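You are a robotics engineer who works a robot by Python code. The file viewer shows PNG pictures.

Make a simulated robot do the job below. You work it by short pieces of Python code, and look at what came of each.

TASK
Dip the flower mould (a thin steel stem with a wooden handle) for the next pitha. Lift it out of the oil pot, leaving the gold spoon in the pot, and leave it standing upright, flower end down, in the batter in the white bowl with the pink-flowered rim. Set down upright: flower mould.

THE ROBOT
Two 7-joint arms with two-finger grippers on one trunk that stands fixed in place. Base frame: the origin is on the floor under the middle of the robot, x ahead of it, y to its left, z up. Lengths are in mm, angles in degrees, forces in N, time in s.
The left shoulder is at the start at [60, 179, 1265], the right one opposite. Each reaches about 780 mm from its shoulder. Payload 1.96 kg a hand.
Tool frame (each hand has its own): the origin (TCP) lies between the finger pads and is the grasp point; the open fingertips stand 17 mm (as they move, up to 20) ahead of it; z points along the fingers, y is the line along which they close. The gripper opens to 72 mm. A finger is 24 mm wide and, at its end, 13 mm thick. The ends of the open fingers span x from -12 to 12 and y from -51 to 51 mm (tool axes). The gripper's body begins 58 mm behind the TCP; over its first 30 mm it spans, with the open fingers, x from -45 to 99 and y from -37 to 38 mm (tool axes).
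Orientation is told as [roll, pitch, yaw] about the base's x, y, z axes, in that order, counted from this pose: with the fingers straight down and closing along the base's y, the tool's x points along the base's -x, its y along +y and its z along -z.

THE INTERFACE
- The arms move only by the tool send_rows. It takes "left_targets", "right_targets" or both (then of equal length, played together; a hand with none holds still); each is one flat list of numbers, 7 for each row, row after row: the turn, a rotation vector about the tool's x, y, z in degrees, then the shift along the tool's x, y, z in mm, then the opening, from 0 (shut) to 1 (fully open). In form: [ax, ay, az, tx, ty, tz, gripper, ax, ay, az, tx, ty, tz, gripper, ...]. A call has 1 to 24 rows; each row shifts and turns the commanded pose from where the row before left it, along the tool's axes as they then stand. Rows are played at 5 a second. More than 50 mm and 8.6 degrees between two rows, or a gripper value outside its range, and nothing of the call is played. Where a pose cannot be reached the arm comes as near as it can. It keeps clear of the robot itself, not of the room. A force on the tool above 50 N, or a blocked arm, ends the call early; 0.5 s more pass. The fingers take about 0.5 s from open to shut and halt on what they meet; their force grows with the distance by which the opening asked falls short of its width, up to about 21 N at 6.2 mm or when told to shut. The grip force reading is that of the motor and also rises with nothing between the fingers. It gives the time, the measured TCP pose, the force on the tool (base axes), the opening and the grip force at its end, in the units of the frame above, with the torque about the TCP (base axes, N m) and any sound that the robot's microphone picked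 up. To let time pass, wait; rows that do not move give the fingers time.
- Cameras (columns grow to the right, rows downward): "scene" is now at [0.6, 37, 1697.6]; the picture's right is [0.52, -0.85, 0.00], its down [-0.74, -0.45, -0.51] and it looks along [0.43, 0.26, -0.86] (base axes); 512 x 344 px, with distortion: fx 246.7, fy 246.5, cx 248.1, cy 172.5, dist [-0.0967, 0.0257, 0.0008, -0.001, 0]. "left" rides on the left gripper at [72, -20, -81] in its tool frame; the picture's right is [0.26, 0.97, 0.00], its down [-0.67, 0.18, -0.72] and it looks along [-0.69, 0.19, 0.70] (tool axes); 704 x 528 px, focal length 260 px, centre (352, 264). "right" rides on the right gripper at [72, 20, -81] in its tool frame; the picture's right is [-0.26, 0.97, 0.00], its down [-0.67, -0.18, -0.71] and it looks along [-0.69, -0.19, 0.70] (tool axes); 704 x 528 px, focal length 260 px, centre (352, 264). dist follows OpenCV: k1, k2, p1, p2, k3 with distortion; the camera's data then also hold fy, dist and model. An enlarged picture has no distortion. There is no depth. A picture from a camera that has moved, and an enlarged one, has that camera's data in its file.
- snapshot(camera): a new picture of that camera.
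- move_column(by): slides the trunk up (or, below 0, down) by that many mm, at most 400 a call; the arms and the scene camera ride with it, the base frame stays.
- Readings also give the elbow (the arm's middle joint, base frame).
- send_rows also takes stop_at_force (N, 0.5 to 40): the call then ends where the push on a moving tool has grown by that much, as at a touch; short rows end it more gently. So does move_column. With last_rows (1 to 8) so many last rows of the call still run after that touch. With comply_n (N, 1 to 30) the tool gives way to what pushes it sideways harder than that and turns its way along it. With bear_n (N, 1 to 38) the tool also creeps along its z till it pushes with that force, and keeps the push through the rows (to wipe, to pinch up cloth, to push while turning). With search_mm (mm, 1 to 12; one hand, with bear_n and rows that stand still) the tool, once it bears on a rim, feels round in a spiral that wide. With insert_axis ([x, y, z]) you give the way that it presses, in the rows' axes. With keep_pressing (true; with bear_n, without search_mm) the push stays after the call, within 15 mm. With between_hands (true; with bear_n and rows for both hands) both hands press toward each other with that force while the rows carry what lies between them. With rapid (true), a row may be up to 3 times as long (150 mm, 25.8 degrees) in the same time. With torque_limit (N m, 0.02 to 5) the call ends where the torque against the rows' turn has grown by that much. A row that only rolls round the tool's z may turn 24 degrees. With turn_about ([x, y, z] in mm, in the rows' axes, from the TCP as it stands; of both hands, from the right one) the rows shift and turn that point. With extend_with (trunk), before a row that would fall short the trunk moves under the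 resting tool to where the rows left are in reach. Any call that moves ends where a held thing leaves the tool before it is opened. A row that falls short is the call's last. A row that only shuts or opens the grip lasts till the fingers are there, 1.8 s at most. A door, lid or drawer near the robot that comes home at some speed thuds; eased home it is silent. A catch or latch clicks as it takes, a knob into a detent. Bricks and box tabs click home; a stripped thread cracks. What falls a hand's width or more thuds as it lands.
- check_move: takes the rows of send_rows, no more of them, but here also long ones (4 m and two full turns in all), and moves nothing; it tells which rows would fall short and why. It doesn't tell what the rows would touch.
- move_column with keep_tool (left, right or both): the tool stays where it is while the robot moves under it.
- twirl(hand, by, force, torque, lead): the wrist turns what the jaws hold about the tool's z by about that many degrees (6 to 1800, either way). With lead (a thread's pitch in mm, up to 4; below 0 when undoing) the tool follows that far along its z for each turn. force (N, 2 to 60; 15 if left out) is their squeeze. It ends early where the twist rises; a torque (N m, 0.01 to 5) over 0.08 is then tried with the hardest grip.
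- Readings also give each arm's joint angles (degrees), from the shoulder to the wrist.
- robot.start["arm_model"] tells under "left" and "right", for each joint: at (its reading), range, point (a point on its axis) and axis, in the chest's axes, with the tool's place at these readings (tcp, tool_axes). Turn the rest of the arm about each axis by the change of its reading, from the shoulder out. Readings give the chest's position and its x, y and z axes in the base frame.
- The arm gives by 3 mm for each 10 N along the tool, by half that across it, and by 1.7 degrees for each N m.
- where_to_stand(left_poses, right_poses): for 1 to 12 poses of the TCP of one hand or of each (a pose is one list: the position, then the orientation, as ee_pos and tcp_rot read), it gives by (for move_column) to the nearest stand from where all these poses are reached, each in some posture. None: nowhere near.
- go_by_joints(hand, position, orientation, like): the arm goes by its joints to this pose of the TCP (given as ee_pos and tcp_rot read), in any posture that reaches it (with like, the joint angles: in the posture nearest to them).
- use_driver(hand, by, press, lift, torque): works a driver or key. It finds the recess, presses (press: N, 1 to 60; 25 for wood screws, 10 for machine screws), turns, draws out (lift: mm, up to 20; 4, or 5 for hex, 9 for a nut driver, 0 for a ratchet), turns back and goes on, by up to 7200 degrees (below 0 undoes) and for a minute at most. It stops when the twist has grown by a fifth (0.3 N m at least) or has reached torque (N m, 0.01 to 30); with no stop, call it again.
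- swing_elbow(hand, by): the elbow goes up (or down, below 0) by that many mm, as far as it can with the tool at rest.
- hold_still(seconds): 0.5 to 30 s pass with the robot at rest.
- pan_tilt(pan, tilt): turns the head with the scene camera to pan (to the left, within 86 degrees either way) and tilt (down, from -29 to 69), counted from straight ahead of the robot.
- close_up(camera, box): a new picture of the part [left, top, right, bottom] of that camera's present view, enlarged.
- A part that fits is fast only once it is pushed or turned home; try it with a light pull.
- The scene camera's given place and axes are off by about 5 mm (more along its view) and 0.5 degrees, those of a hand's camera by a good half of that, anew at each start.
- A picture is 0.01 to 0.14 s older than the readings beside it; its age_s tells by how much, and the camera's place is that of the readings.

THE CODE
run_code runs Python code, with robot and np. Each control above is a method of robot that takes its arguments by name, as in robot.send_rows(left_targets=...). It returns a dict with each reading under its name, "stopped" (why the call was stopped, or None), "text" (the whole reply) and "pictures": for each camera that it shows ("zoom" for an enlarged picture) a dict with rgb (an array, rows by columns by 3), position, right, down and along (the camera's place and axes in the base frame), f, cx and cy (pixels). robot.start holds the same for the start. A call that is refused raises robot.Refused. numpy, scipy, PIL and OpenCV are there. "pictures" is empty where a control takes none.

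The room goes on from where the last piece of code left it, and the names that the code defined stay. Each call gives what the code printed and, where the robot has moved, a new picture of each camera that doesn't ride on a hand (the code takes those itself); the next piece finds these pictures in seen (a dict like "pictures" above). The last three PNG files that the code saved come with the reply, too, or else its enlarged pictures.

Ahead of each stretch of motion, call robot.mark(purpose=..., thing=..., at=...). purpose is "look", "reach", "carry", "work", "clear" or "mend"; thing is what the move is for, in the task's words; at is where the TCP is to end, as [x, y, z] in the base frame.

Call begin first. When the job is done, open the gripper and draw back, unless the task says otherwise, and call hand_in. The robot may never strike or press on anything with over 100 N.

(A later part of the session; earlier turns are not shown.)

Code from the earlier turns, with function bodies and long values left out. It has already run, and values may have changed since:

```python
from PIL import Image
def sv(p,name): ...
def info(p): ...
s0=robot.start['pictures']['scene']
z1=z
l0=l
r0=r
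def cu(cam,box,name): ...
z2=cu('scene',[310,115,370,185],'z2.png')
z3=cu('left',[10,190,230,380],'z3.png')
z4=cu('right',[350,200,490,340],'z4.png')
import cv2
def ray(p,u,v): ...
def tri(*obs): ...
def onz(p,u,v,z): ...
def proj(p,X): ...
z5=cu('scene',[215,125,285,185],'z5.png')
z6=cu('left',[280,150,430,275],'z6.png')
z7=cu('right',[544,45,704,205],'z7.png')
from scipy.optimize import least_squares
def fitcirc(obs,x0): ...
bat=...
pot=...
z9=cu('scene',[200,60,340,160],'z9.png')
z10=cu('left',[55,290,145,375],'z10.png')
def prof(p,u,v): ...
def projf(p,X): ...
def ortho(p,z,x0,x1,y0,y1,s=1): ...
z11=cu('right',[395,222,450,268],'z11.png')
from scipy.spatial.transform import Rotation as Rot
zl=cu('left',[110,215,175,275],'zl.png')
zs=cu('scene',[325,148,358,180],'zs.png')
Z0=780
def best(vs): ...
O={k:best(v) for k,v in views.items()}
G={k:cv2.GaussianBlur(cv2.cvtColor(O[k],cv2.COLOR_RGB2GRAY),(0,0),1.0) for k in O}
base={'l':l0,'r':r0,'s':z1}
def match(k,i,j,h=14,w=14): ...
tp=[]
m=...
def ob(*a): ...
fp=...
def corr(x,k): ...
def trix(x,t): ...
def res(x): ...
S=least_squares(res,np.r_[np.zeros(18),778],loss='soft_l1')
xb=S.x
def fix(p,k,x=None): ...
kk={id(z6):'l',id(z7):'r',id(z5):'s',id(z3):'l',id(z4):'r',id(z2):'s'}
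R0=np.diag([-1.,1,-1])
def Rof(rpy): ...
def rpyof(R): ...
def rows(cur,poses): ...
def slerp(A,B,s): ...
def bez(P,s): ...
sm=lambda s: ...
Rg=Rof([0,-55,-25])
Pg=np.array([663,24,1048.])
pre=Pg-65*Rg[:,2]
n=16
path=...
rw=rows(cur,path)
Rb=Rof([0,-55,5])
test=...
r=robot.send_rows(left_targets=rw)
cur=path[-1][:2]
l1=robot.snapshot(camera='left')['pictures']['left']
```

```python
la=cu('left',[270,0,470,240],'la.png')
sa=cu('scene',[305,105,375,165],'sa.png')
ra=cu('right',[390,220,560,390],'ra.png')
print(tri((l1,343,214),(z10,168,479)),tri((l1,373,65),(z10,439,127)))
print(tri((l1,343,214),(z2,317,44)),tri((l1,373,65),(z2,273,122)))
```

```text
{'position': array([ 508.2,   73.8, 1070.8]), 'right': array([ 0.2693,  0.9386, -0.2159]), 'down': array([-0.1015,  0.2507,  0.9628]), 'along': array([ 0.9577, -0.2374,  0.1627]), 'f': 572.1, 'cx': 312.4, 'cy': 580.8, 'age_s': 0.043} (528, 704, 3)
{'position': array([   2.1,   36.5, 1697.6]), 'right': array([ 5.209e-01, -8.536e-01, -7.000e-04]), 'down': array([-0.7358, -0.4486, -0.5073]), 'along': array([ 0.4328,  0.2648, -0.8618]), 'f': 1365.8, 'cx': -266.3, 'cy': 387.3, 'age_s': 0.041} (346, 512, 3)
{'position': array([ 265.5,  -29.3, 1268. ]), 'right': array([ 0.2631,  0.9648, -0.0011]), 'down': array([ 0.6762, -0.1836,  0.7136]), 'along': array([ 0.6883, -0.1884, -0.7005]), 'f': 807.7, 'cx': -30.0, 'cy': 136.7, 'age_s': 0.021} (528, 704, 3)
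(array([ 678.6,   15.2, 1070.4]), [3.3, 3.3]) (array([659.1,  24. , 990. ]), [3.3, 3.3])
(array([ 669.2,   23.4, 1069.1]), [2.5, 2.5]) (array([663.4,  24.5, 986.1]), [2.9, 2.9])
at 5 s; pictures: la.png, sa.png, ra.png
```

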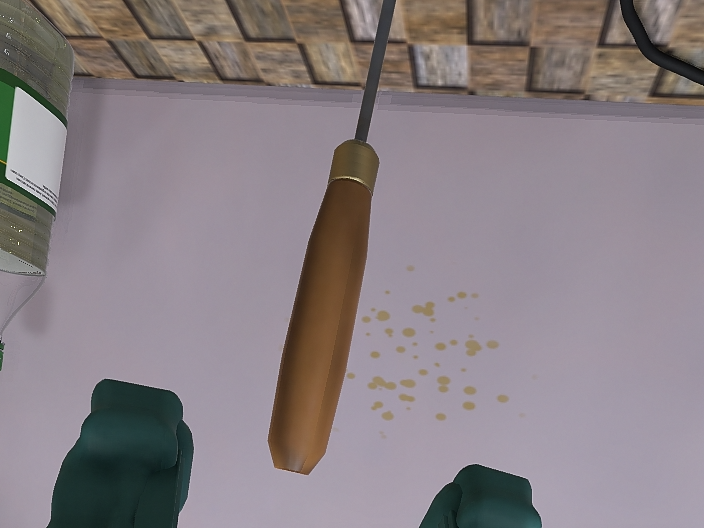

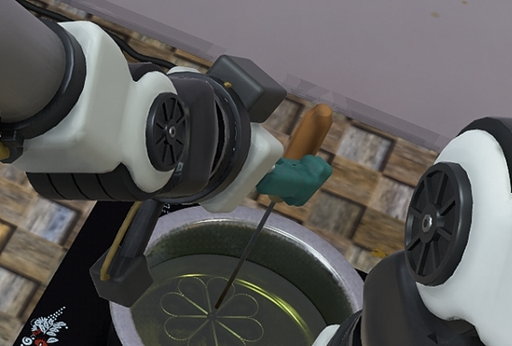

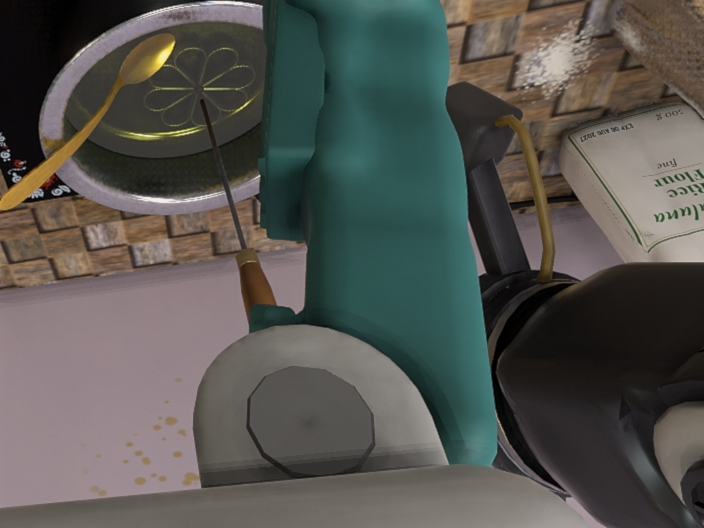

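```python
base['m']=l1
Cm=lambda p:np.stack([p['right'],p['down'],p['along']],1)
Q10=Cm(l1)@Cm(l0).T
def corr(x,k):
    if k=='m':
        return l1['position']+Q10@x[0:3]+x[19:22],Rot.from_rotvec(np.radians(Q10@x[3:6]+x[22:25])).as_matrix()
    i='lrs'.index(k)*6; return base[k]['position']+x[i:i+3],Rot.from_rotvec(np.radians(x[i+3:i+6])).as_matrix()
fp['top']=ob(('s',z2,318,43),('l',z10,168,479),('m',la,291,471))
fp['ferr']=ob(('s',z2,273,123),('l',z10,437,131),('r',z4,429,379),('m',la,361,143))
fp['spot1']=ob(('l',z10,673,443),('m',la,472,347))
fp['spot2']=ob(('l',z10,628,452),('m',la,440,346))
def res(x):
    r=[x[:18]/np.array([3,3,3,.3,.3,.3]*2+[5,5,5,.5,.5,.5]),x[19:25]/np.array([1,1,1,.15,.15,.15])]
    for t in tp:
        X,e=trix(x,t);r+= [e/0.5,[(X[2]-x[18])/1.2]]
    for t in fp.values(): r.append(trix(x,t)[1]/0.4)
    return np.concatenate(r)
S=least_squares(res,np.r_[xb,np.zeros(6)],loss='soft_l1');xb=S.x
print(xb.round(2),np.std(S.fun))
for n,t in fp.items():
    X,e=trix(xb,t);print(n,X.round(1),np.abs(e).max().round(1))
print('batter',fitcirc([(fix(p,kk[id(p)]),pts) for p,pts in bat],[520,360,810,60]))
# fingertips against the nominal camera
Rm=Rof(r['left_tcp_rot']);Pm=np.array(r['left_ee_pos'])
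for y in (-23.35,-36,23.35,36):
    print(y,[proj(la,Pm+Rm@[x,y,zz]).round(0) for x,zz in ((12,18),(0,18),(-12,18))],[proj(fix(la,'m'),Pm+Rm@[x,y,zz]).round(0) for x,zz in ((12,18),)])
```

```text
[ 1.0100e+00 -1.4000e+00  1.0300e+00  1.0000e-01 -1.0000e-02  7.0000e-02
 -6.4600e+00 -6.8000e-01  3.0600e+00 -2.1000e-01 -3.0000e-02  1.6000e-01
  3.5500e+00  1.0700e+00  3.1100e+00 -6.0000e-02  1.7000e-01 -3.2000e-01
  7.7244e+02 -3.6000e-01  3.6000e-01 -2.0000e-01 -3.0000e-02 -3.2300e+00
 -1.1000e-01] 0.8986334821065817
top [ 664.3   21.7 1078.6] 0.7
ferr [661.   23.4 995. ] 1.5
flower [661.9  22.8 857.3] 0.5
oil [663.3  22.7 867. ] 0.6
tip [613.5  10.3 852.5] 0.1
neck [627.3 -27.5 867.8] 2.1
send [ 650.8 -117.8  941.7] 0.6
b0 [597.7 391.2 829.3] 0.3
b1 [602.8 342.3 827.2] 0.2
b2 [575.1 420.9 826.1] 0.3
b3 [589.9 307.3 829.4] 0.9
b4 [549.9 278.5 826.5] 0.8
spot1 [ 791.8   52.4 1012.4] 0.4
spot2 [ 805.6   36.5 1011.2] 0.4
batter (array([521.3, 357.4, 808.1,  72.8]), np.float64(1.37))
-23.35 [array([214., 426.]), array([205., 476.]), array([198., 519.])] [array([226., 390.])]
-36 [array([147., 411.]), array([143., 463.]), array([140., 508.])] [array([158., 375.])]
23.35 [array([437., 479.]), array([415., 522.]), array([396., 559.])] [array([451., 440.])]
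36 [array([492., 492.]), array([467., 533.]), array([445., 569.])] [array([507., 452.])]
at 5 s; pictures: none, as the robot has not moved
```

```python
def orthox(p,x,y0,y1,z0,z1,s=0.5):
    ys=np.arange(y1,y0,-s);zs_=np.arange(z1,z0,-s)
    X=np.stack(np.broadcast_arrays(np.array(x,float),ys[None,:],zs_[:,None]),-1).astype(float)
    u,v=projf(p,X)
    return cv2.remap(np.asarray(p['rgb']).astype(np.uint8),u.astype(np.float32),v.astype(np.float32),cv2.INTER_CUBIC)
print('wall foot z3',onz(z3,250,287,772),onz(z3,500,325,772),' z4',onz(z4,100,432,772),onz(z4,380,385,772),' la',onz(la,200,80,772),onz(la,600,98,772))
sw=robot.close_up(camera='scene',box=[345,70,405,120])['pictures']['zoom']
Image.fromarray(np.hstack([orthox(p,860,-80,100,900,1100) for p in (z3,la,sw,ra)])).save('o1.png')
```

```text
wall foot z3 [ 990.26413111 -266.7216932   772.        ] [995.93114833 -39.82646255 772.        ]  z4 [ 990.7274882  -223.11217502  772.        ] [984.40112146  24.72171376 772.        ]  la [ 973.78669611 -226.67354578  772.        ] [972.63783663  82.81310511 772.        ]
at 5 s; pictures: o1.png
```

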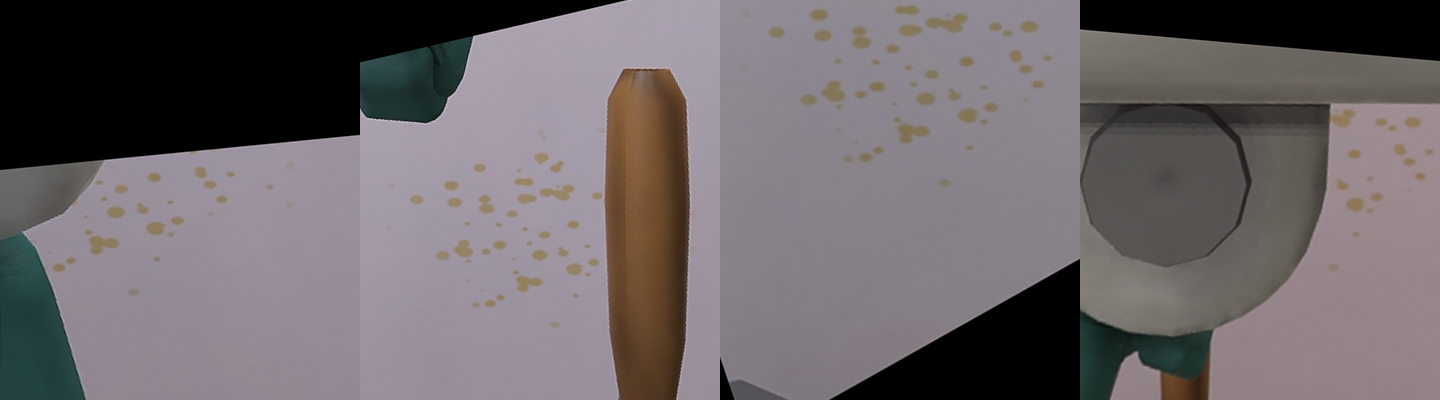

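```python
def dirx(k,p,col,row,n):
    X=np.array([860,100-0.5*(col-360*n),1100-0.5*row]);d=X-p['position'];return (k,d/np.linalg.norm(d))
def spot(*a): return [dirx(k,p,*uv,n) for n,(k,p,uv) in enumerate(zip('lmsr',(z3,la,sw,ra),a)) if uv]
fp['spot1']=spot((133.5,292.5),(555.5,324.5),(944,183),(1333.5,267))
fp['spot2']=spot((155,228.5),(574,269),(967.5,115.5),(1355.5,204.5))
fp['spot3']=spot((59,267.5),(490,303),(865.5,157),None)
fp['spot4']=spot((154,177),(572.5,224),(966.5,61),(1354,154))
S=least_squares(res,np.r_[xb[:19],np.zeros(6)],loss='soft_l1');xb=S.x
print(xb.round(2),np.std(S.fun))
for n,t in fp.items():
    X,e=trix(xb,t);print(n,X.round(1),np.abs(e).max().round(1))
print('batter',fitcirc([(fix(p,kk[id(p)]),pts) for p,pts in bat],[520,360,810,60]))
print('pot',fitcirc([(fix(p,kk[id(p)]),pts) for p,pts in pot],[660,0,920,80]))
print('cam err in tool',Rm.T@(Q10@xb[:3]))
for y in (-23.35,-36,23.35,36):
    print(y,[proj(fix(la,'m'),Pm+Rm@[x,y,zz]).round(0) for x,zz in ((12,18),(0,18))])
```

```text
[ 5.9000e+00  1.1900e+00 -2.0100e+00  1.6000e-01  1.0000e-01 -8.0000e-02
 -2.3000e+00 -2.0000e+00 -3.6000e-01 -1.3000e-01  3.0000e-02  6.0000e-02
  5.4300e+00  1.0100e+00  5.7600e+00 -0.0000e+00  2.5000e-01 -4.6000e-01
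  7.6358e+02  6.0000e-02  5.7000e-01  5.4000e-01  1.0000e-02 -4.0000e-02
 -7.0000e-02] 0.45624690787751776
top [ 673.3   20.6 1072.7] 0.4
ferr [670.1  22.  987.2] 0.7
flower [670.   21.8 849.2] 0.5
oil [671.5  21.7 859. ] 0.6
tip [620.8   9.3 844.8] 0.2
neck [634.9 -29.  859.9] 2.1
send [ 658.4 -120.3  934.5] 0.6
b0 [606.1 394.6 821.3] 0.3
b1 [611.1 345.1 819.1] 0.2
b2 [583.3 424.7 818. ] 0.2
b3 [597.9 309.7 821.2] 0.9
b4 [557.5 280.7 818.3] 0.7
spot1 [1015.7  -27.8  884.9] 0.3
spot2 [1016.4  -41.6  924.3] 0.3
spot3 [1015.5   18.8  900.6] 0.1
spot4 [1016.3  -40.8  956.5] 0.3
batter (array([528.8, 360.7, 799.7,  73.7]), np.float64(1.41))
pot (array([645.1,   5.7, 901.8,  92.9]), np.float64(1.06))
cam err in tool [-5.89593188  1.21007251  2.00532997]
-23.35 [array([207., 400.]), array([199., 454.])]
-36 [array([137., 383.]), array([134., 440.])]
23.35 [array([443., 456.]), array([419., 503.])]
36 [array([501., 470.]), array([474., 515.])]
at 5 s; pictures: none, as the robot has not moved
```

```python
H=np.array([671.5,21.4]);laf=fix(la,'m')
for uv in [(268,441),(325,454),(286,335),(352,348),(308,240),(369,250)]: print(uv,prof(laf,*uv))
Pg=np.array([671.5,21.4,1043.])
robot.mark(purpose='reach',thing='flower mould',at=Pg.tolist())
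n=7
path=[(cur[0]+(Pg-cur[0])*sm(i/n),Rg,0.65) for i in range(1,n+1)]
r=robot.send_rows(left_targets=rows(cur,path));print(r['text'][:330]);cur=path[-1][:2]
l2=robot.snapshot(camera='left')['pictures']['left'];sv(l2,'l.png')
sb=cu('scene',[315,105,385,185],'sb.png')
```

```text
(268, 441) (np.float64(1065.9), -8.4)
(325, 454) (np.float64(1065.9), 8.1)
(286, 335) (np.float64(1037.2), -9.3)
(352, 348) (np.float64(1036.4), 9.2)
(308, 240) (np.float64(1012.4), -8.5)
(369, 250) (np.float64(1011.1), 8.0)
t: 6.8
left_ee_pos: [671.0, 21.4, 1042.8]
left_tcp_rot: [-0.1, -54.9, -24.8]
left_contact_force: [0.5, 0.5, -0.1]
left_wrist_torque: [0.0, 0.0, 0.04]
left_grip_width: 46.7
left_grip_force: 0.0
left_joint angles: [10.9, 65.7, 32.3, 80.2, 5.4, -11.8, -40.7]
left_elbow: [318.0, 208.4, 1346.4]
right_ee_pos: [337.7, -48.1, 1188.5]
ri
{'position': array([   2.3,   36.1, 1697.6]), 'right': array([ 0.5209, -0.8536, -0.0009]), 'down': array([-0.7359, -0.4485, -0.5073]), 'along': array([ 0.4326,  0.2649, -0.8618]), 'f': 1026.6, 'cx': -180.3, 'cy': 292.2, 'age_s': 0.043} (346, 512, 3)
at 7 s; pictures: scene, l.png, sb.png
```

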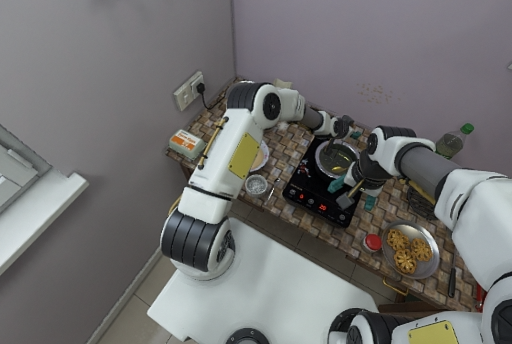

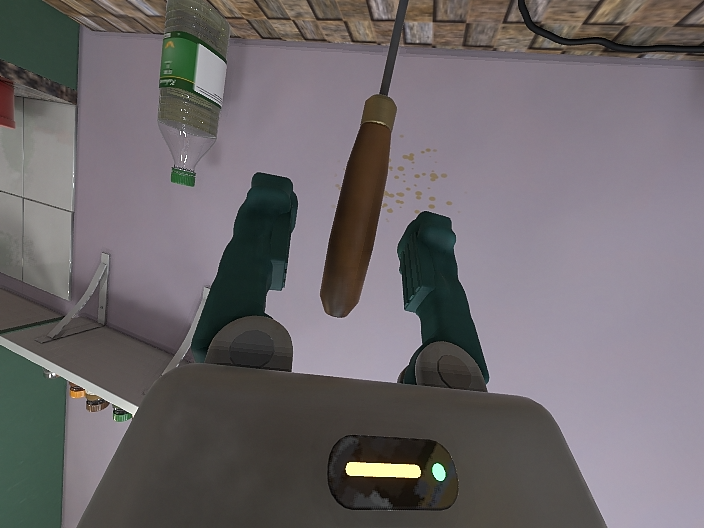

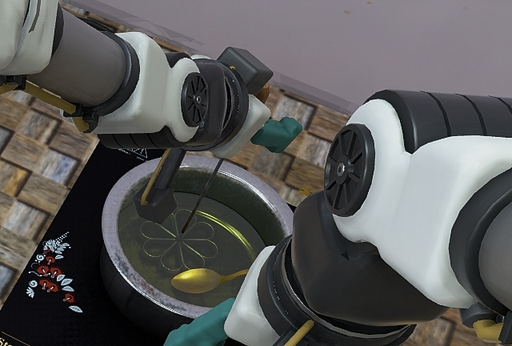

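```python
def fixl(p):
    Q=Cm(p)@Cm(l0).T;q=dict(p);q['position']=p['position']+Q@xb[:3];R=Rot.from_rotvec(np.radians(Q@xb[3:6])).as_matrix()
    for a in('right','down','along'):q[a]=R@p[a]
    return q
lb=cu('left',[240,70,480,330],'lb.png');lbf=fixl(lb)
l2f=fixl(l2)
for uv in [(321,294),(358,303),(337,316),(385,96),(402,2)]: print(uv,prof(l2f,*uv))
print(tri((l2f,385,97),(laf,361,143),(fix(z10,'l'),437,131)),tri((l2f,337,314),(laf,291,471),(fix(z10,'l'),168,479)))
print('TCP px',proj(l2f,r['left_ee_pos']))
```

```text
{'position': array([ 564.2,   48.5, 1030.9]), 'right': array([ 0.2708,  0.938 , -0.2164]), 'down': array([-0.1011,  0.2512,  0.9627]), 'along': array([ 0.9573, -0.2388,  0.1628]), 'f': 528.1, 'cx': 335.8, 'cy': 394.0, 'age_s': 0.046} (528, 704, 3)
(321, 294) (np.float64(1066.9), -9.3)
(358, 303) (np.float64(1067.4), 6.7)
(337, 316) (np.float64(1075.2), -0.8)
(385, 96) (np.float64(987.5), -0.9)
(402, 2) (np.float64(956.8), -2.1)
(array([673.8,  20.4, 986. ]), [0.8, 0.9, 0.2]) (array([ 670.4,   21.3, 1073.3]), [0.8, 0.6, 0.6])
TCP px [354.85661346 242.14916236]
at 7 s; pictures: lb.png
```

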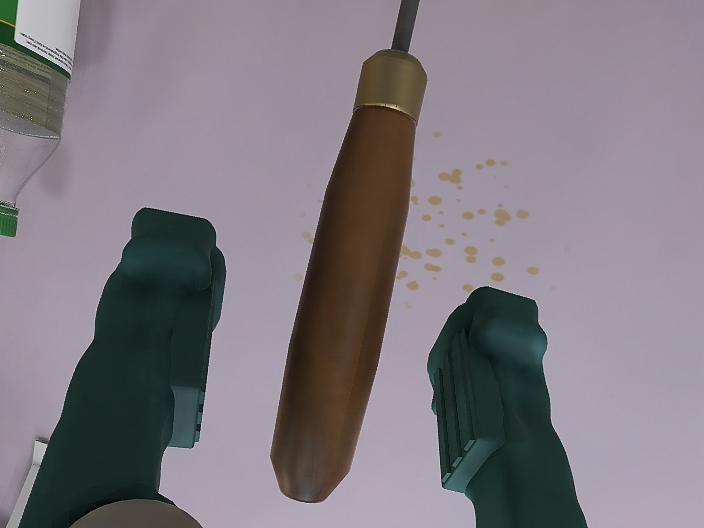

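```python
path=[(Pg,Rg,g) for g in (0.42,0.28,0.0)]
r=robot.send_rows(left_targets=rows(cur,path));print(r['text'][:230])
lc=cu('left',[240,0,480,330],'lc.png')
rb=cu('right',[350,200,490,340],'rb.png')
H=np.array([671.5,21.4])
print(proj(rb,np.array([0,0,0])+onz(z4,374,184,856)),proj(rb,onz(z4,343,121,856)))
```

```text
t: 8.2
left_ee_pos: [670.6, 22.0, 1042.9]
left_tcp_rot: [0.1, -54.9, -25.0]
left_contact_force: [0.6, -0.2, 0.1]
left_mean force: [-0.11, -0.05, -0.12]
left_wrist_torque: [0.01, -0.02, -0.02]
left_grip_width: 15.5
left_grip_force:
{'position': array([ 563.9,   49.6, 1029.7]), 'right': array([ 0.2697,  0.9388, -0.2141]), 'down': array([-0.1016,  0.2488,  0.9632]), 'along': array([ 0.9576, -0.2381,  0.1625]), 'f': 416.1, 'cx': 339.2, 'cy': 422.4, 'age_s': 0.036} (528, 704, 3)
{'position': array([ 265.5,  -29.5, 1268. ]), 'right': array([ 2.631e-01,  9.647e-01, -9.000e-04]), 'down': array([ 0.6761, -0.1837,  0.7136]), 'along': array([ 0.6883, -0.1883, -0.7005]), 'f': 980.7, 'cx': 95.5, 'cy': 241.4, 'age_s': 0.047} (528, 704, 3)
[374.73791689 183.89983706] [343.75016322 120.80118748]
at 8 s; pictures: scene, lc.png, rb.png
```

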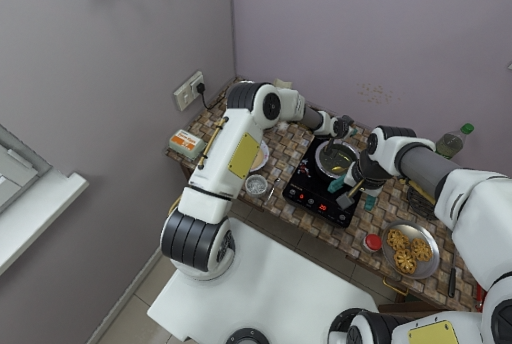

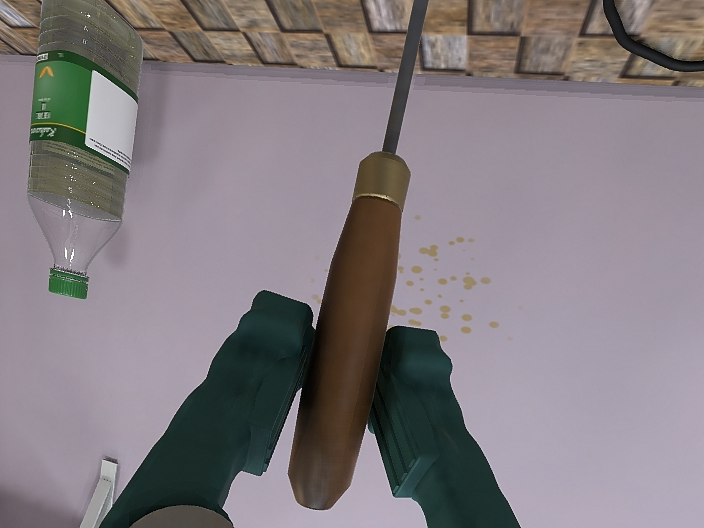

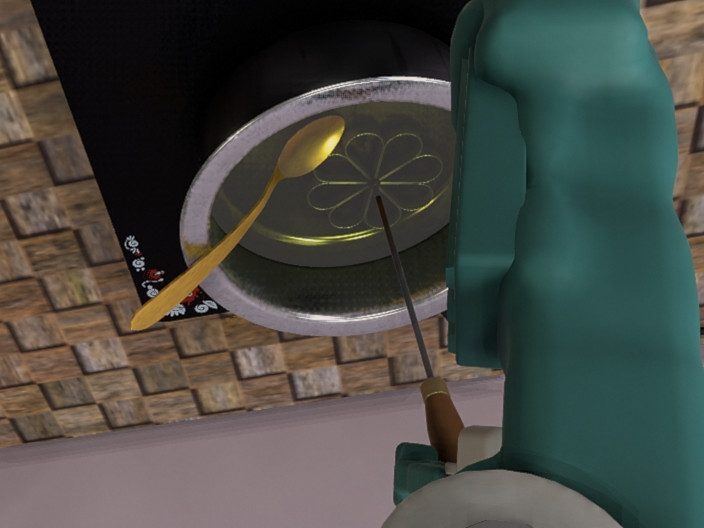

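```python
robot.mark(purpose='carry',thing='flower mould',at=[528.8,360.7,978])
aw=np.array([0.88,0.47,0])
prof_=[(1,1.5),(2,4),(3,7),(3,11),(3,16),(3,23),(3,32),(2.5,44),(1.5,58),(0.5,73),(0,87),(0,97),(0,103),(0,105)]
path=[(Pg+aw*a+[0,0,h],Rg,0.0) for a,h in prof_]
path+= [path[-1]]*6
r=robot.send_rows(left_targets=rows(cur,path));print(r['stopped'],r['text'][:260]);cur=path[-1][:2]
ld=cu('left',[240,0,480,330],'ld.png')
rc=cu('right',[350,200,490,340],'rc.png')
sc=cu('scene',[315,105,385,185],'sc.png')
```

```text
None t: 12.3
left_ee_pos: [670.7, 21.5, 1147.1]
left_tcp_rot: [0.1, -54.9, -25.0]
left_contact_force: [0.9, 0.0, -0.2]
left_mean force: [-0.09, 0.19, -0.34]
left_wrist_torque: [0.01, 0.01, 0.01]
left_grip_width: 15.5
left_grip_force: 21.2
left_joint angles: [8.1, 4
{'position': array([ 564.4,   50.1, 1135.1]), 'right': array([ 0.2694,  0.9394, -0.2119]), 'down': array([-0.1033,  0.247 ,  0.9635]), 'along': array([ 0.9574, -0.2376,  0.1636]), 'f': 416.1, 'cx': 339.2, 'cy': 422.4, 'age_s': 0.022} (528, 704, 3)
{'position': array([ 265.5,  -29.5, 1268. ]), 'right': array([ 2.631e-01,  9.647e-01, -9.000e-04]), 'down': array([ 0.6761, -0.1837,  0.7136]), 'along': array([ 0.6883, -0.1883, -0.7006]), 'f': 980.7, 'cx': 95.5, 'cy': 241.4, 'age_s': 0.033} (528, 704, 3)
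{'position': array([   2.4,   36.2, 1697.6]), 'right': array([ 0.5209, -0.8536, -0.0009]), 'down': array([-0.7359, -0.4485, -0.5073]), 'along': array([ 0.4326,  0.2649, -0.8618]), 'f': 1026.6, 'cx': -180.3, 'cy': 292.2, 'age_s': 0.02} (346, 512, 3)
at 12 s; pictures: scene, ld.png, rc.png, sc.png
```

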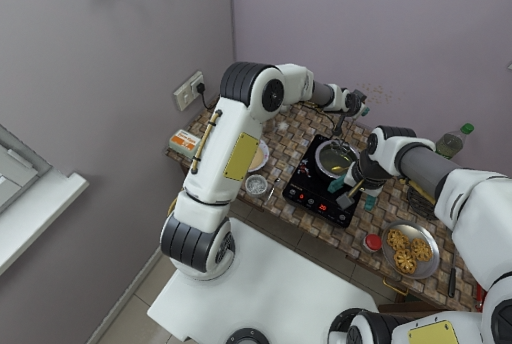

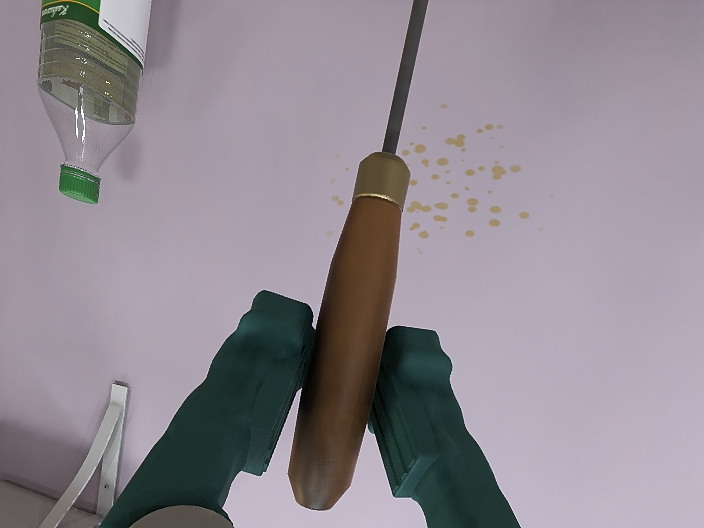

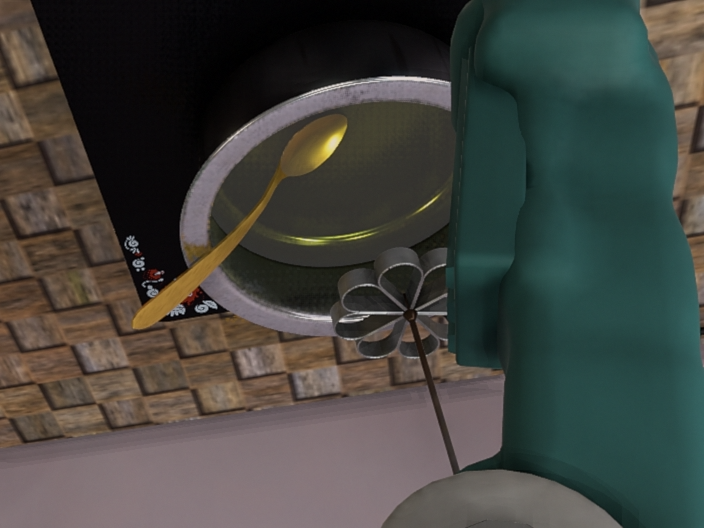

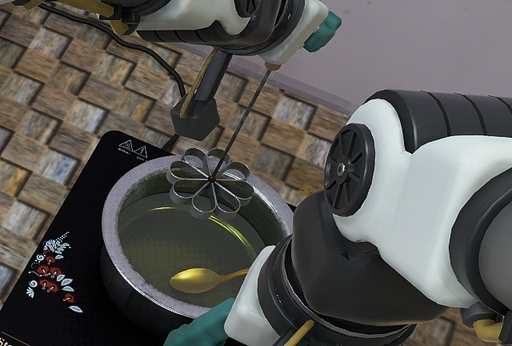

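```python
def fixd(p,k):
    q=dict(p);i='lrs'.index(k)*6;q['position']=p['position']+xb[i:i+3];R=Rot.from_rotvec(np.radians(xb[i+3:i+6])).as_matrix()
    for a in('right','down','along'):q[a]=R@p[a]
    return q
F,e=tri((fixd(rc,'r'),411,314),(fixd(sc,'s'),212,180));print(F,e,F-r['left_ee_pos'])
Rb=Rof([0,-55,0]);B=np.array([528.8,360.7])
hov=np.r_[B,1048.]
n=18
path=[(bez([cur[0],cur[0]+[-50,130,5],np.r_[B+[5,-15],1160],hov],sm(i/n)),slerp(Rg,Rb,sm(i/n)),0.0) for i in range(1,n+1)]
print(np.array([p[0] for p in path]).round())
rw=rows(cur,path);c=robot.check_move(left_targets=rw)['text'];print(c)
if 'every row is in reach' in c:
    r=robot.send_rows(left_targets=rw);print(r['stopped'],r['text'][:330]);cur=path[-1][:2]
    le=cu('left',[240,0,480,330],'le.png')
    rd=cu('right',[544,45,704,265],'rd.png')
    sd=cu('scene',[215,105,295,185],'sd.png')
```

```text
[666.5  20.9 949.9] [0.5, 0.5] [  -4.2   -0.6 -197.2]
[[ 670.   25. 1148.]
 [ 666.   35. 1149.]
 [ 660.   51. 1149.]
 [ 651.   73. 1150.]
 [ 640.  100. 1150.]
 [ 627.  131. 1150.]
 [ 613.  165. 1149.]
 [ 598.  200. 1147.]
 [ 583.  234. 1142.]
 [ 569.  266. 1135.]
 [ 557.  294. 1125.]
 [ 547.  317. 1113.]
 [ 540.  335. 1099.]
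 [ 534.  347. 1085.]
 [ 531.  355. 1071.]
 [ 530.  359. 1059.]
 [ 529.  360. 1051.]
 [ 529.  361. 1048.]]
every row is in reach
None t: 16.9
left_ee_pos: [526.9, 360.0, 1048.0]
left_tcp_rot: [0.0, -54.8, 0.3]
left_contact_force: [0.1, -0.4, -0.5]
left_wrist_torque: [0.01, 0.0, 0.01]
left_grip_width: 15.5
left_grip_force: 20.8
left_joint angles: [73.4, 59.8, 47.8, 114.3, -12.3, -19.8, -45.0]
left_elbow: [153.9, 407.3, 1379.6]
right_ee_pos: [337.6, -47.1, 1188.
{'position': array([ 419.4,  341.1, 1035.1]), 'right': array([-0.1514,  0.965 , -0.214 ]), 'down': array([-0.1965,  0.1829,  0.9633]), 'along': array([0.9687, 0.1879, 0.162 ]), 'f': 416.1, 'cx': 339.2, 'cy': 422.4, 'age_s': 0.044} (528, 704, 3)
{'position': array([ 264.6,  -28.8, 1268.6]), 'right': array([ 0.2609,  0.9653, -0.0012]), 'down': array([ 0.6757, -0.1818,  0.7143]), 'along': array([ 0.6894, -0.1872, -0.6998]), 'f': 624.1, 'cx': -140.8, 'cy': 525.6, 'age_s': 0.022} (528, 704, 3)
{'position': array([1.3000e+00, 3.8000e+01, 1.6969e+03]), 'right': array([ 5.209e-01, -8.536e-01,  4.000e-04]), 'down': array([-0.7356, -0.449 , -0.5072]), 'along': array([ 0.4332,  0.2639, -0.8618]), 'f': 1054.6, 'cx': 225.6, 'cy': 292.0, 'age_s': 0.042} (346, 512, 3)
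at 17 s; pictures: scene, le.png, rd.png, sd.png
```

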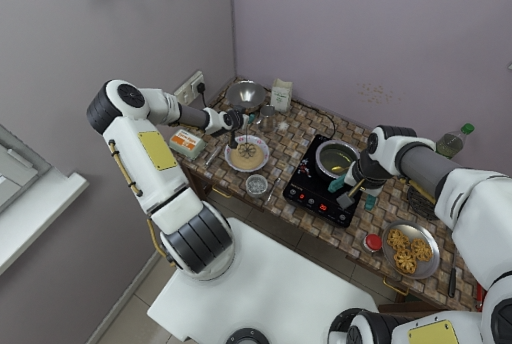

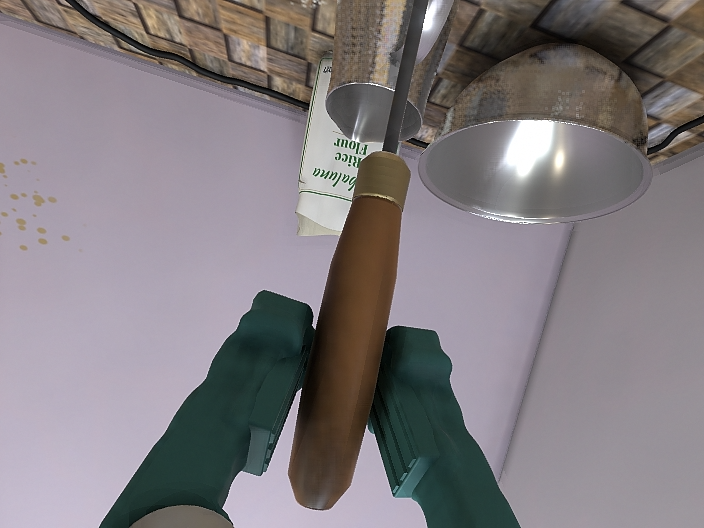

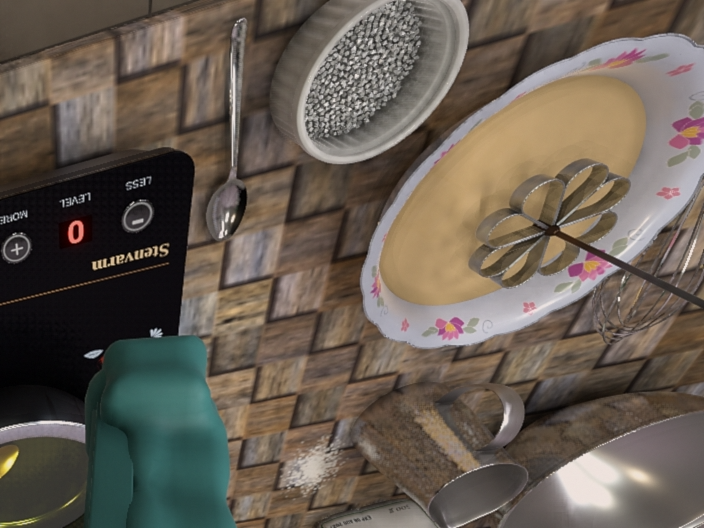

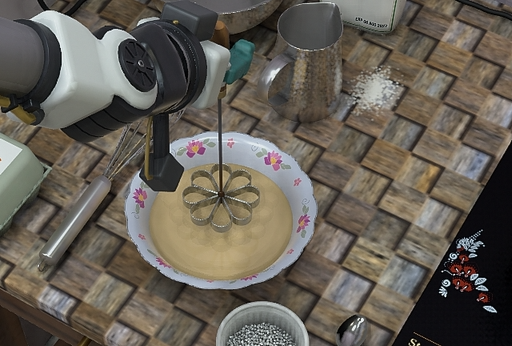

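```python
rdf,sdf=fixd(rd,'r'),fixd(sd,'s')
F,e=tri((rdf,553,230),(sdf,221,194));print(F,e,F-r['left_ee_pos'])
print('batter',fitcirc([(rdf,[(379,268),(430,304),(645,115),(598,75),(530,272)]),(sdf,[(292,222),(220,164),(220,280),(150,222)])],[520,360,810,60]))
def plane(p,a,b):
    n=np.cross(ray(p,*a)[1],ray(p,*b)[1]);return n/np.linalg.norm(n)
ns=[plane(rdf,(553,230),(703,303)),plane(sdf,(221,194),(219.5,100)),plane(fixl(le),(390,151),(421,1))]
d=np.linalg.svd(np.array(ns))[2][-1];d*=np.sign(d[2]);print('stem dir',d,np.degrees(d[:2]),np.array(ns)@d)
Image.fromarray(np.hstack([ortho(p,zz,410,650,240,480,0.6) for p,zz in ((sdf,825),(sdf,F[2]),(rdf,F[2]))])).save('o1.png')
```

```text
[525.3 356.9 852. ] [0.2, 0.2] [  -1.6   -3.1 -196. ]
batter (array([524.5, 356.7, 806.9,  72.6]), np.float64(0.74))
stem dir [0.00251885 0.00887763 0.99995742] [0.14431953 0.50865098] [ 0.00128444 -0.00250629 -0.00143602]
at 17 s; pictures: o1.png
```

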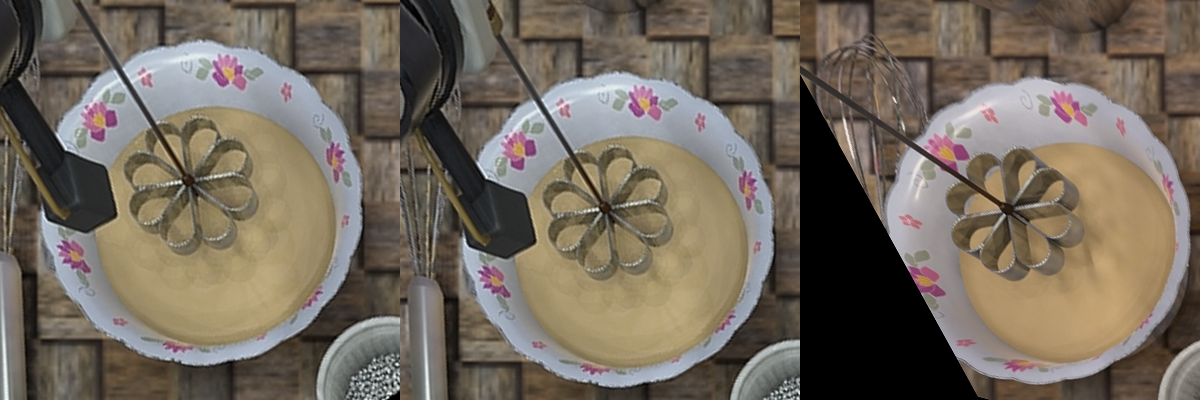

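```python
dz=np.cumsum([3]+[6]*8+[3]+[2]*14)
path=[(hov+np.array([1.5,1.5,0])*min(1,h/30)-[0,0,h],Rb,0.0) for h in dz]
robot.mark(purpose='carry',thing='flower mould',at=[530.3,362.2,980])
r=robot.send_rows(left_targets=rows(cur,path),stop_at_force=2.5);print(r['stopped'],r['text'][:420])
lf=cu('left',[240,0,480,330],'lf.png')
re_=cu('right',[544,45,704,265],'re.png')
se=cu('scene',[215,105,295,185],'se.png')
```

```text
stopped in row 19 (left hand): the force on the tool changed by as much as was asked; the commanded pose now lies on the row's line, as far along as the tool got t: 21.6
left_ee_pos: [528.4, 360.6, 979.9]
left_tcp_rot: [0.0, -54.9, 0.1]
left_contact_force: [0.6, 0.0, 0.8]
left_wrist_torque: [0.05, -0.07, 0.03]
left_grip_width: 15.5
left_grip_force: 20.8
left_joint angles: [70.8, 72.4, 43.4, 107.4, -19.1, -23.5, -46.3]
left_elbow: [171.1, 420.8, 1323.7]
right_ee_pos: [337.7, -47.1, 1188.3]
right_tcp_rot: [-0.1, 0.1, 0.0]
right_contact_force: [-0.7, 0.7, 0.2]
right_wrist_torque
{'position': array([421.6, 343.2, 967.8]), 'right': array([-0.1513,  0.9647, -0.2155]), 'down': array([-0.1979,  0.1841,  0.9628]), 'along': array([0.9685, 0.1883, 0.163 ]), 'f': 416.1, 'cx': 339.2, 'cy': 422.4, 'age_s': 0.053} (528, 704, 3)
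{'position': array([ 264.7,  -28.8, 1268.6]), 'right': array([ 0.2608,  0.9654, -0.0013]), 'down': array([ 0.6758, -0.1817,  0.7143]), 'along': array([ 0.6893, -0.1872, -0.6998]), 'f': 624.1, 'cx': -140.8, 'cy': 525.6, 'age_s': 0.031} (528, 704, 3)
{'position': array([1.3000e+00, 3.7900e+01, 1.6969e+03]), 'right': array([ 5.209e-01, -8.536e-01,  3.000e-04]), 'down': array([-0.7356, -0.449 , -0.5073]), 'along': array([ 0.4332,  0.264 , -0.8618]), 'f': 1054.6, 'cx': 225.6, 'cy': 292.0, 'age_s': 0.051} (346, 512, 3)
at 22 s; pictures: scene, lf.png, re.png, se.png
```

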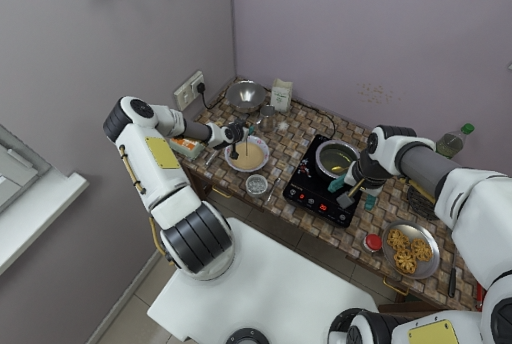

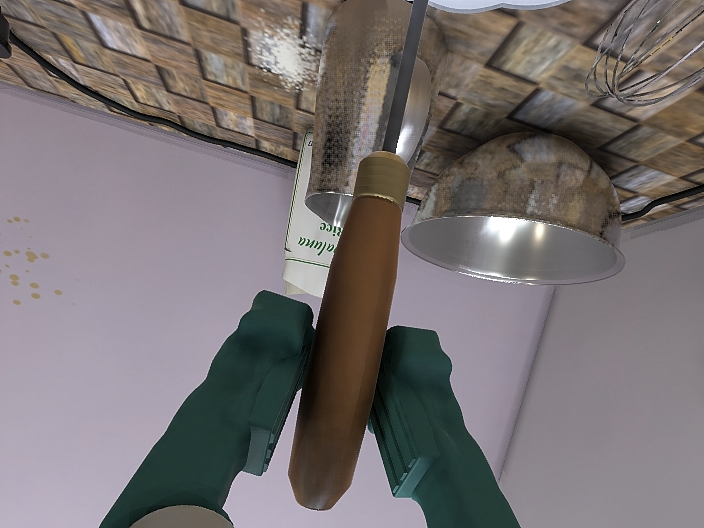

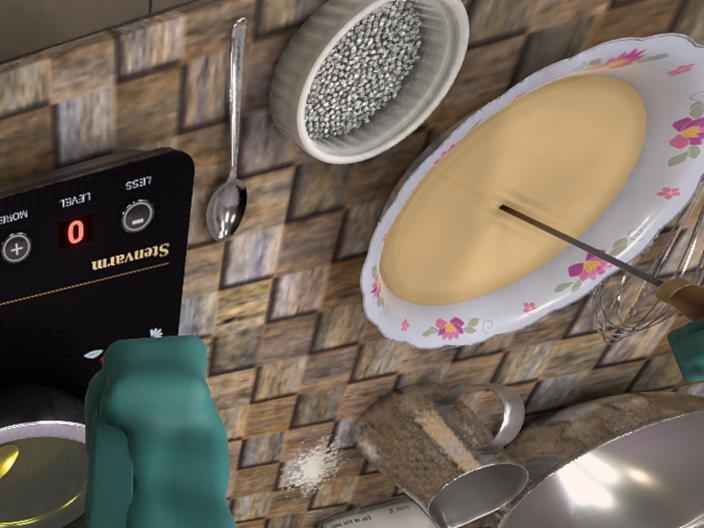

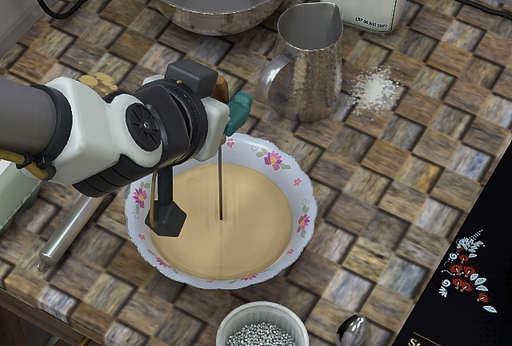

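```python
Pc=np.array([530.3,362.2,980.]);cur=(Pc,Rb)
out=Pc-115*Rb[:,2]+[0,0,15]
robot.mark(purpose='clear',thing='flower mould',at=out.tolist())
r=robot.send_rows(left_targets=rows(cur,[(Pc,Rb,g) for g in (0.22,0.32,0.5,0.7)]));print(r['stopped'],r['text'][:260])
lg=cu('left',[240,0,480,330],'lg.png')
rf=cu('right',[544,45,704,265],'rf.png')
```

```text
None t: 23.2
left_ee_pos: [528.7, 360.1, 979.7]
left_tcp_rot: [-0.3, -54.8, 0.4]
left_contact_force: [1.1, 0.5, -0.1]
left_mean force: [0.01, 0.07, 0.17]
left_wrist_torque: [0.0, 0.0, 0.01]
left_grip_width: 50.0
left_grip_force: 0.1
left_joint angles: [70.6, 72.3, 
{'position': array([420.7, 343. , 967.5]), 'right': array([-0.1521,  0.9641, -0.2176]), 'down': array([-0.1963,  0.1863,  0.9627]), 'along': array([0.9686, 0.1892, 0.1609]), 'f': 416.1, 'cx': 339.2, 'cy': 422.4, 'age_s': 0.028} (528, 704, 3)
{'position': array([ 264.5,  -28.9, 1268.7]), 'right': array([ 0.2609,  0.9653, -0.0011]), 'down': array([ 0.6757, -0.1818,  0.7144]), 'along': array([ 0.6894, -0.1872, -0.6998]), 'f': 624.1, 'cx': -140.8, 'cy': 525.6, 'age_s': 0.039} (528, 704, 3)
at 23 s; pictures: scene, lg.png, rf.png
```

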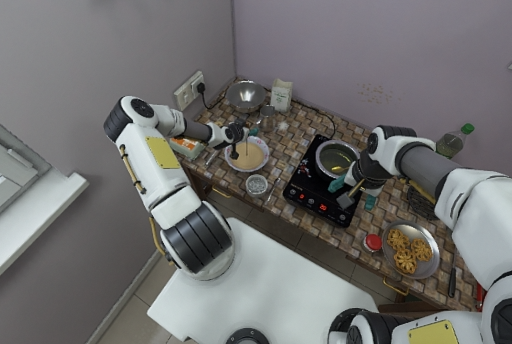

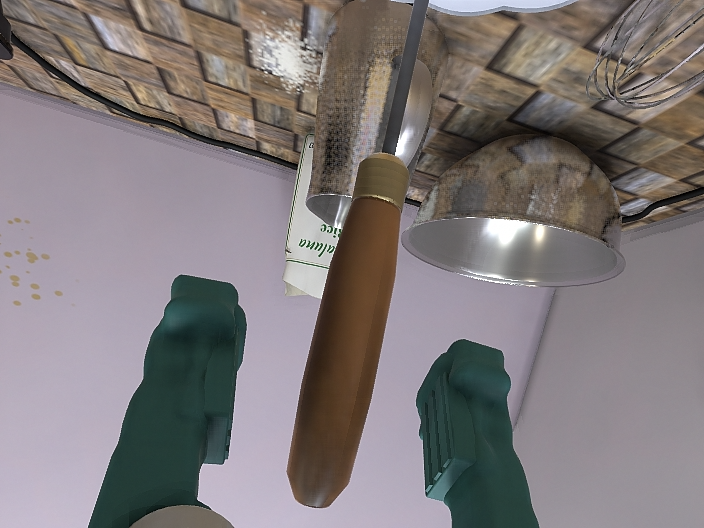

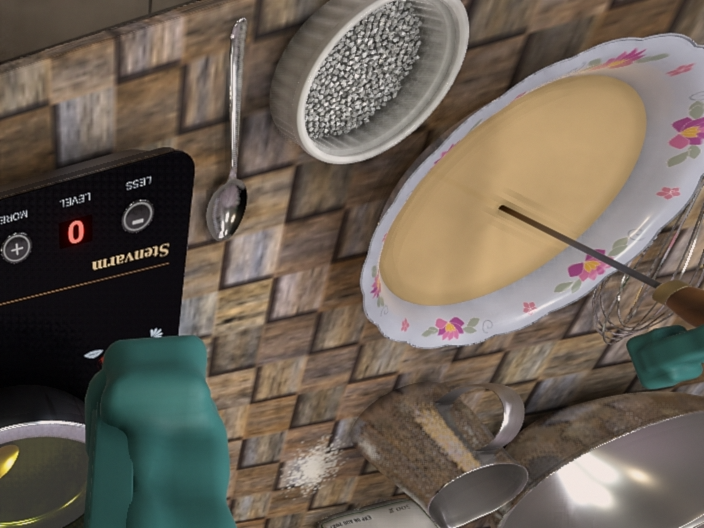

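```python
out=Pc-135*Rb[:,2]+[0,0,20]
robot.mark(purpose='clear',thing='flower mould',at=out.tolist())
n=9
path=[(bez([Pc,Pc-70*Rb[:,2],out],sm(i/n)),Rb,0.7+0.3*sm(i/n)) for i in range(1,n+1)]
rw=rows(cur,path);c=robot.check_move(left_targets=rw)['text'];print(c)
if 'every row is in reach' in c:
    r=robot.send_rows(left_targets=rw);print(r['stopped'],r['text'][:230]);cur=path[-1][:2]
    robot.hold_still(seconds=1.5)
    lh=robot.snapshot(camera='left')['pictures']['left'];sv(lh,'l.png')
    rh=robot.snapshot(camera='right')['pictures']['right'];sv(rh,'r.png')
    sh=cu('scene',[200,95,380,225],'sh.png')
```

```text
every row is in reach
None t: 25.4
left_ee_pos: [419.4, 362.9, 1077.6]
left_tcp_rot: [0.0, -54.8, -0.1]
left_contact_force: [0.1, 0.8, -0.9]
left_wrist_torque: [0.0, 0.01, 0.0]
left_grip_width: 72.2
left_grip_force: 0.0
left_joint angles: [98.4, 50.6, 55.9,
{'position': array([4.0000e-01, 3.7900e+01, 1.6969e+03]), 'right': array([ 5.209e-01, -8.536e-01,  6.000e-04]), 'down': array([-0.7353, -0.449 , -0.5077]), 'along': array([ 0.4336,  0.264 , -0.8616]), 'f': 632.5, 'cx': 142.6, 'cy': 206.7, 'age_s': 0.039} (346, 512, 3)
at 27 s; pictures: scene, l.png, r.png, sh.png
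```

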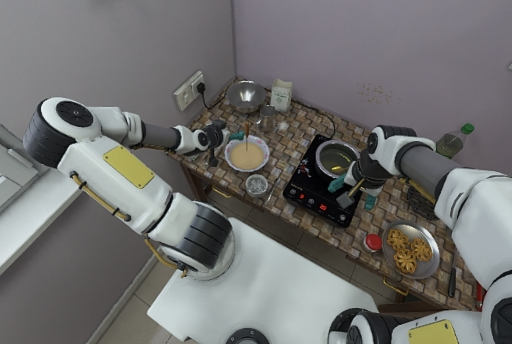

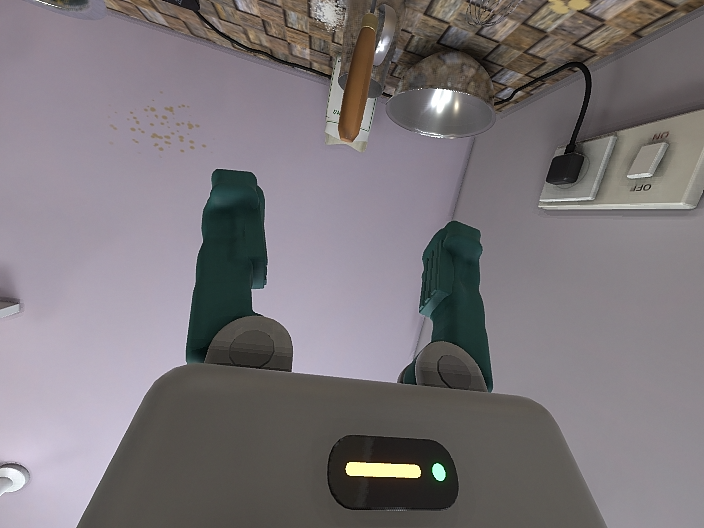

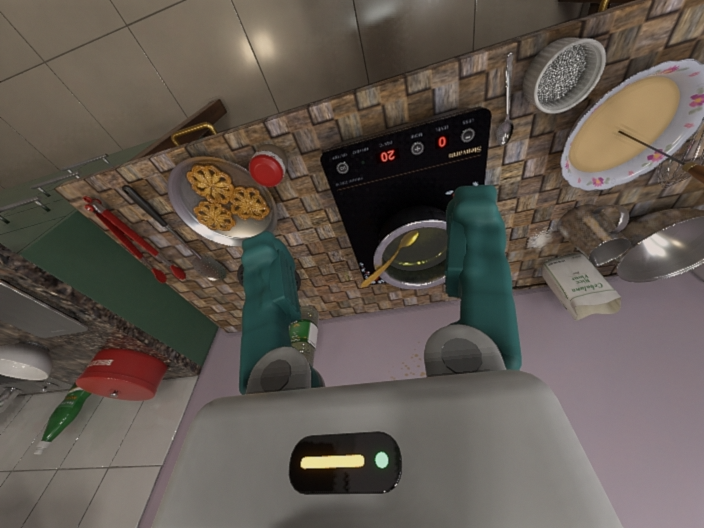

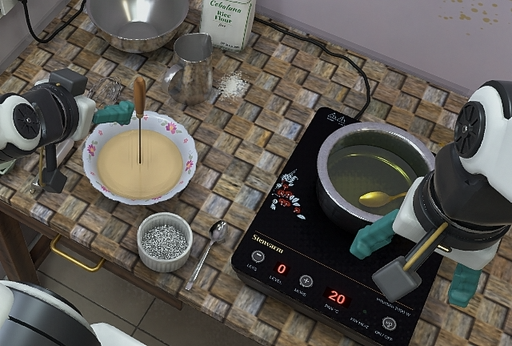

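```python
ri=robot.close_up(camera='right',box=[544,45,704,265])['pictures']['zoom']
si=cu('scene',[215,105,295,185],'si.png')
ns=[plane(fixd(sh,'s'),(140.3,163),(139.5,77)),plane(fixl(lh),(374,1),(347,139)),plane(fixd(rh,'r'),(620,131),(700,173))]
d=np.linalg.svd(np.array(ns))[2][-1];d*=np.sign(d[2]);print('lean deg',np.degrees(d[:2]))
Y=onz(fixd(se,'s'),100,82,764);print(Y,proj(l0,Y),projf(s0,Y))
Image.fromarray(np.hstack([ortho(p,764,Y[0]-70,Y[0]+70,Y[1]-70,Y[1]+70,0.5) for p in (fixl(l0),fixd(z9,'s'),fixd(se,'s'),fixd(si,'s'))])).save('o1.png')
sj=cu('scene',[195,75,255,150],'sj.png')
```

```text
{'position': array([4.0000e-01, 3.7900e+01, 1.6969e+03]), 'right': array([ 5.209e-01, -8.536e-01,  6.000e-04]), 'down': array([-0.7353, -0.449 , -0.5077]), 'along': array([ 0.4336,  0.264 , -0.8616]), 'f': 1054.6, 'cx': 225.6, 'cy': 292.0, 'age_s': 0.039} (346, 512, 3)
lean deg [1.09986522 0.48450447]
[643.82853055 593.44902093 764.        ] [432.18273932 263.38054193] (np.float64(220.17539851449953), np.float64(122.95708871543376))
{'position': array([4.0000e-01, 3.7900e+01, 1.6969e+03]), 'right': array([ 5.209e-01, -8.536e-01,  6.000e-04]), 'down': array([-0.7353, -0.449 , -0.5077]), 'along': array([ 0.4336,  0.264 , -0.8616]), 'f': 1107.6, 'cx': 361.5, 'cy': 446.8, 'age_s': 0.039} (346, 512, 3)
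at 27 s; pictures: si.png, o1.png, sj.png
```

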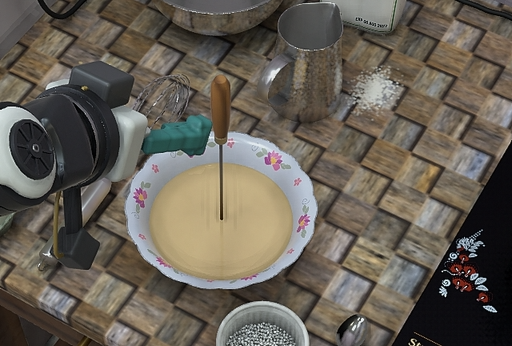

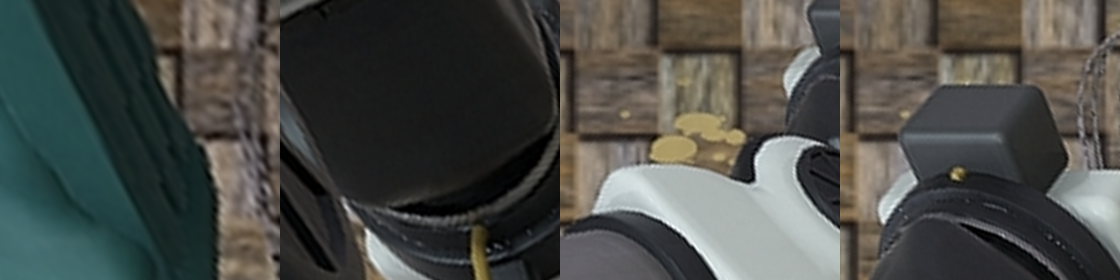

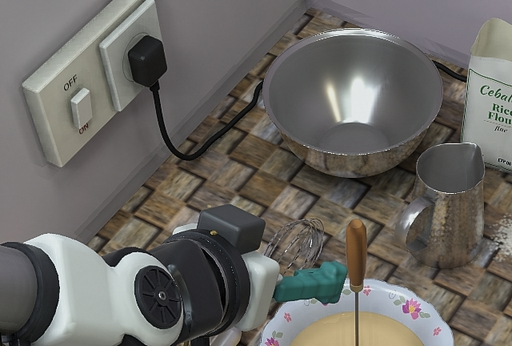

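Request:
hand_in()

```text
Handed in.
```

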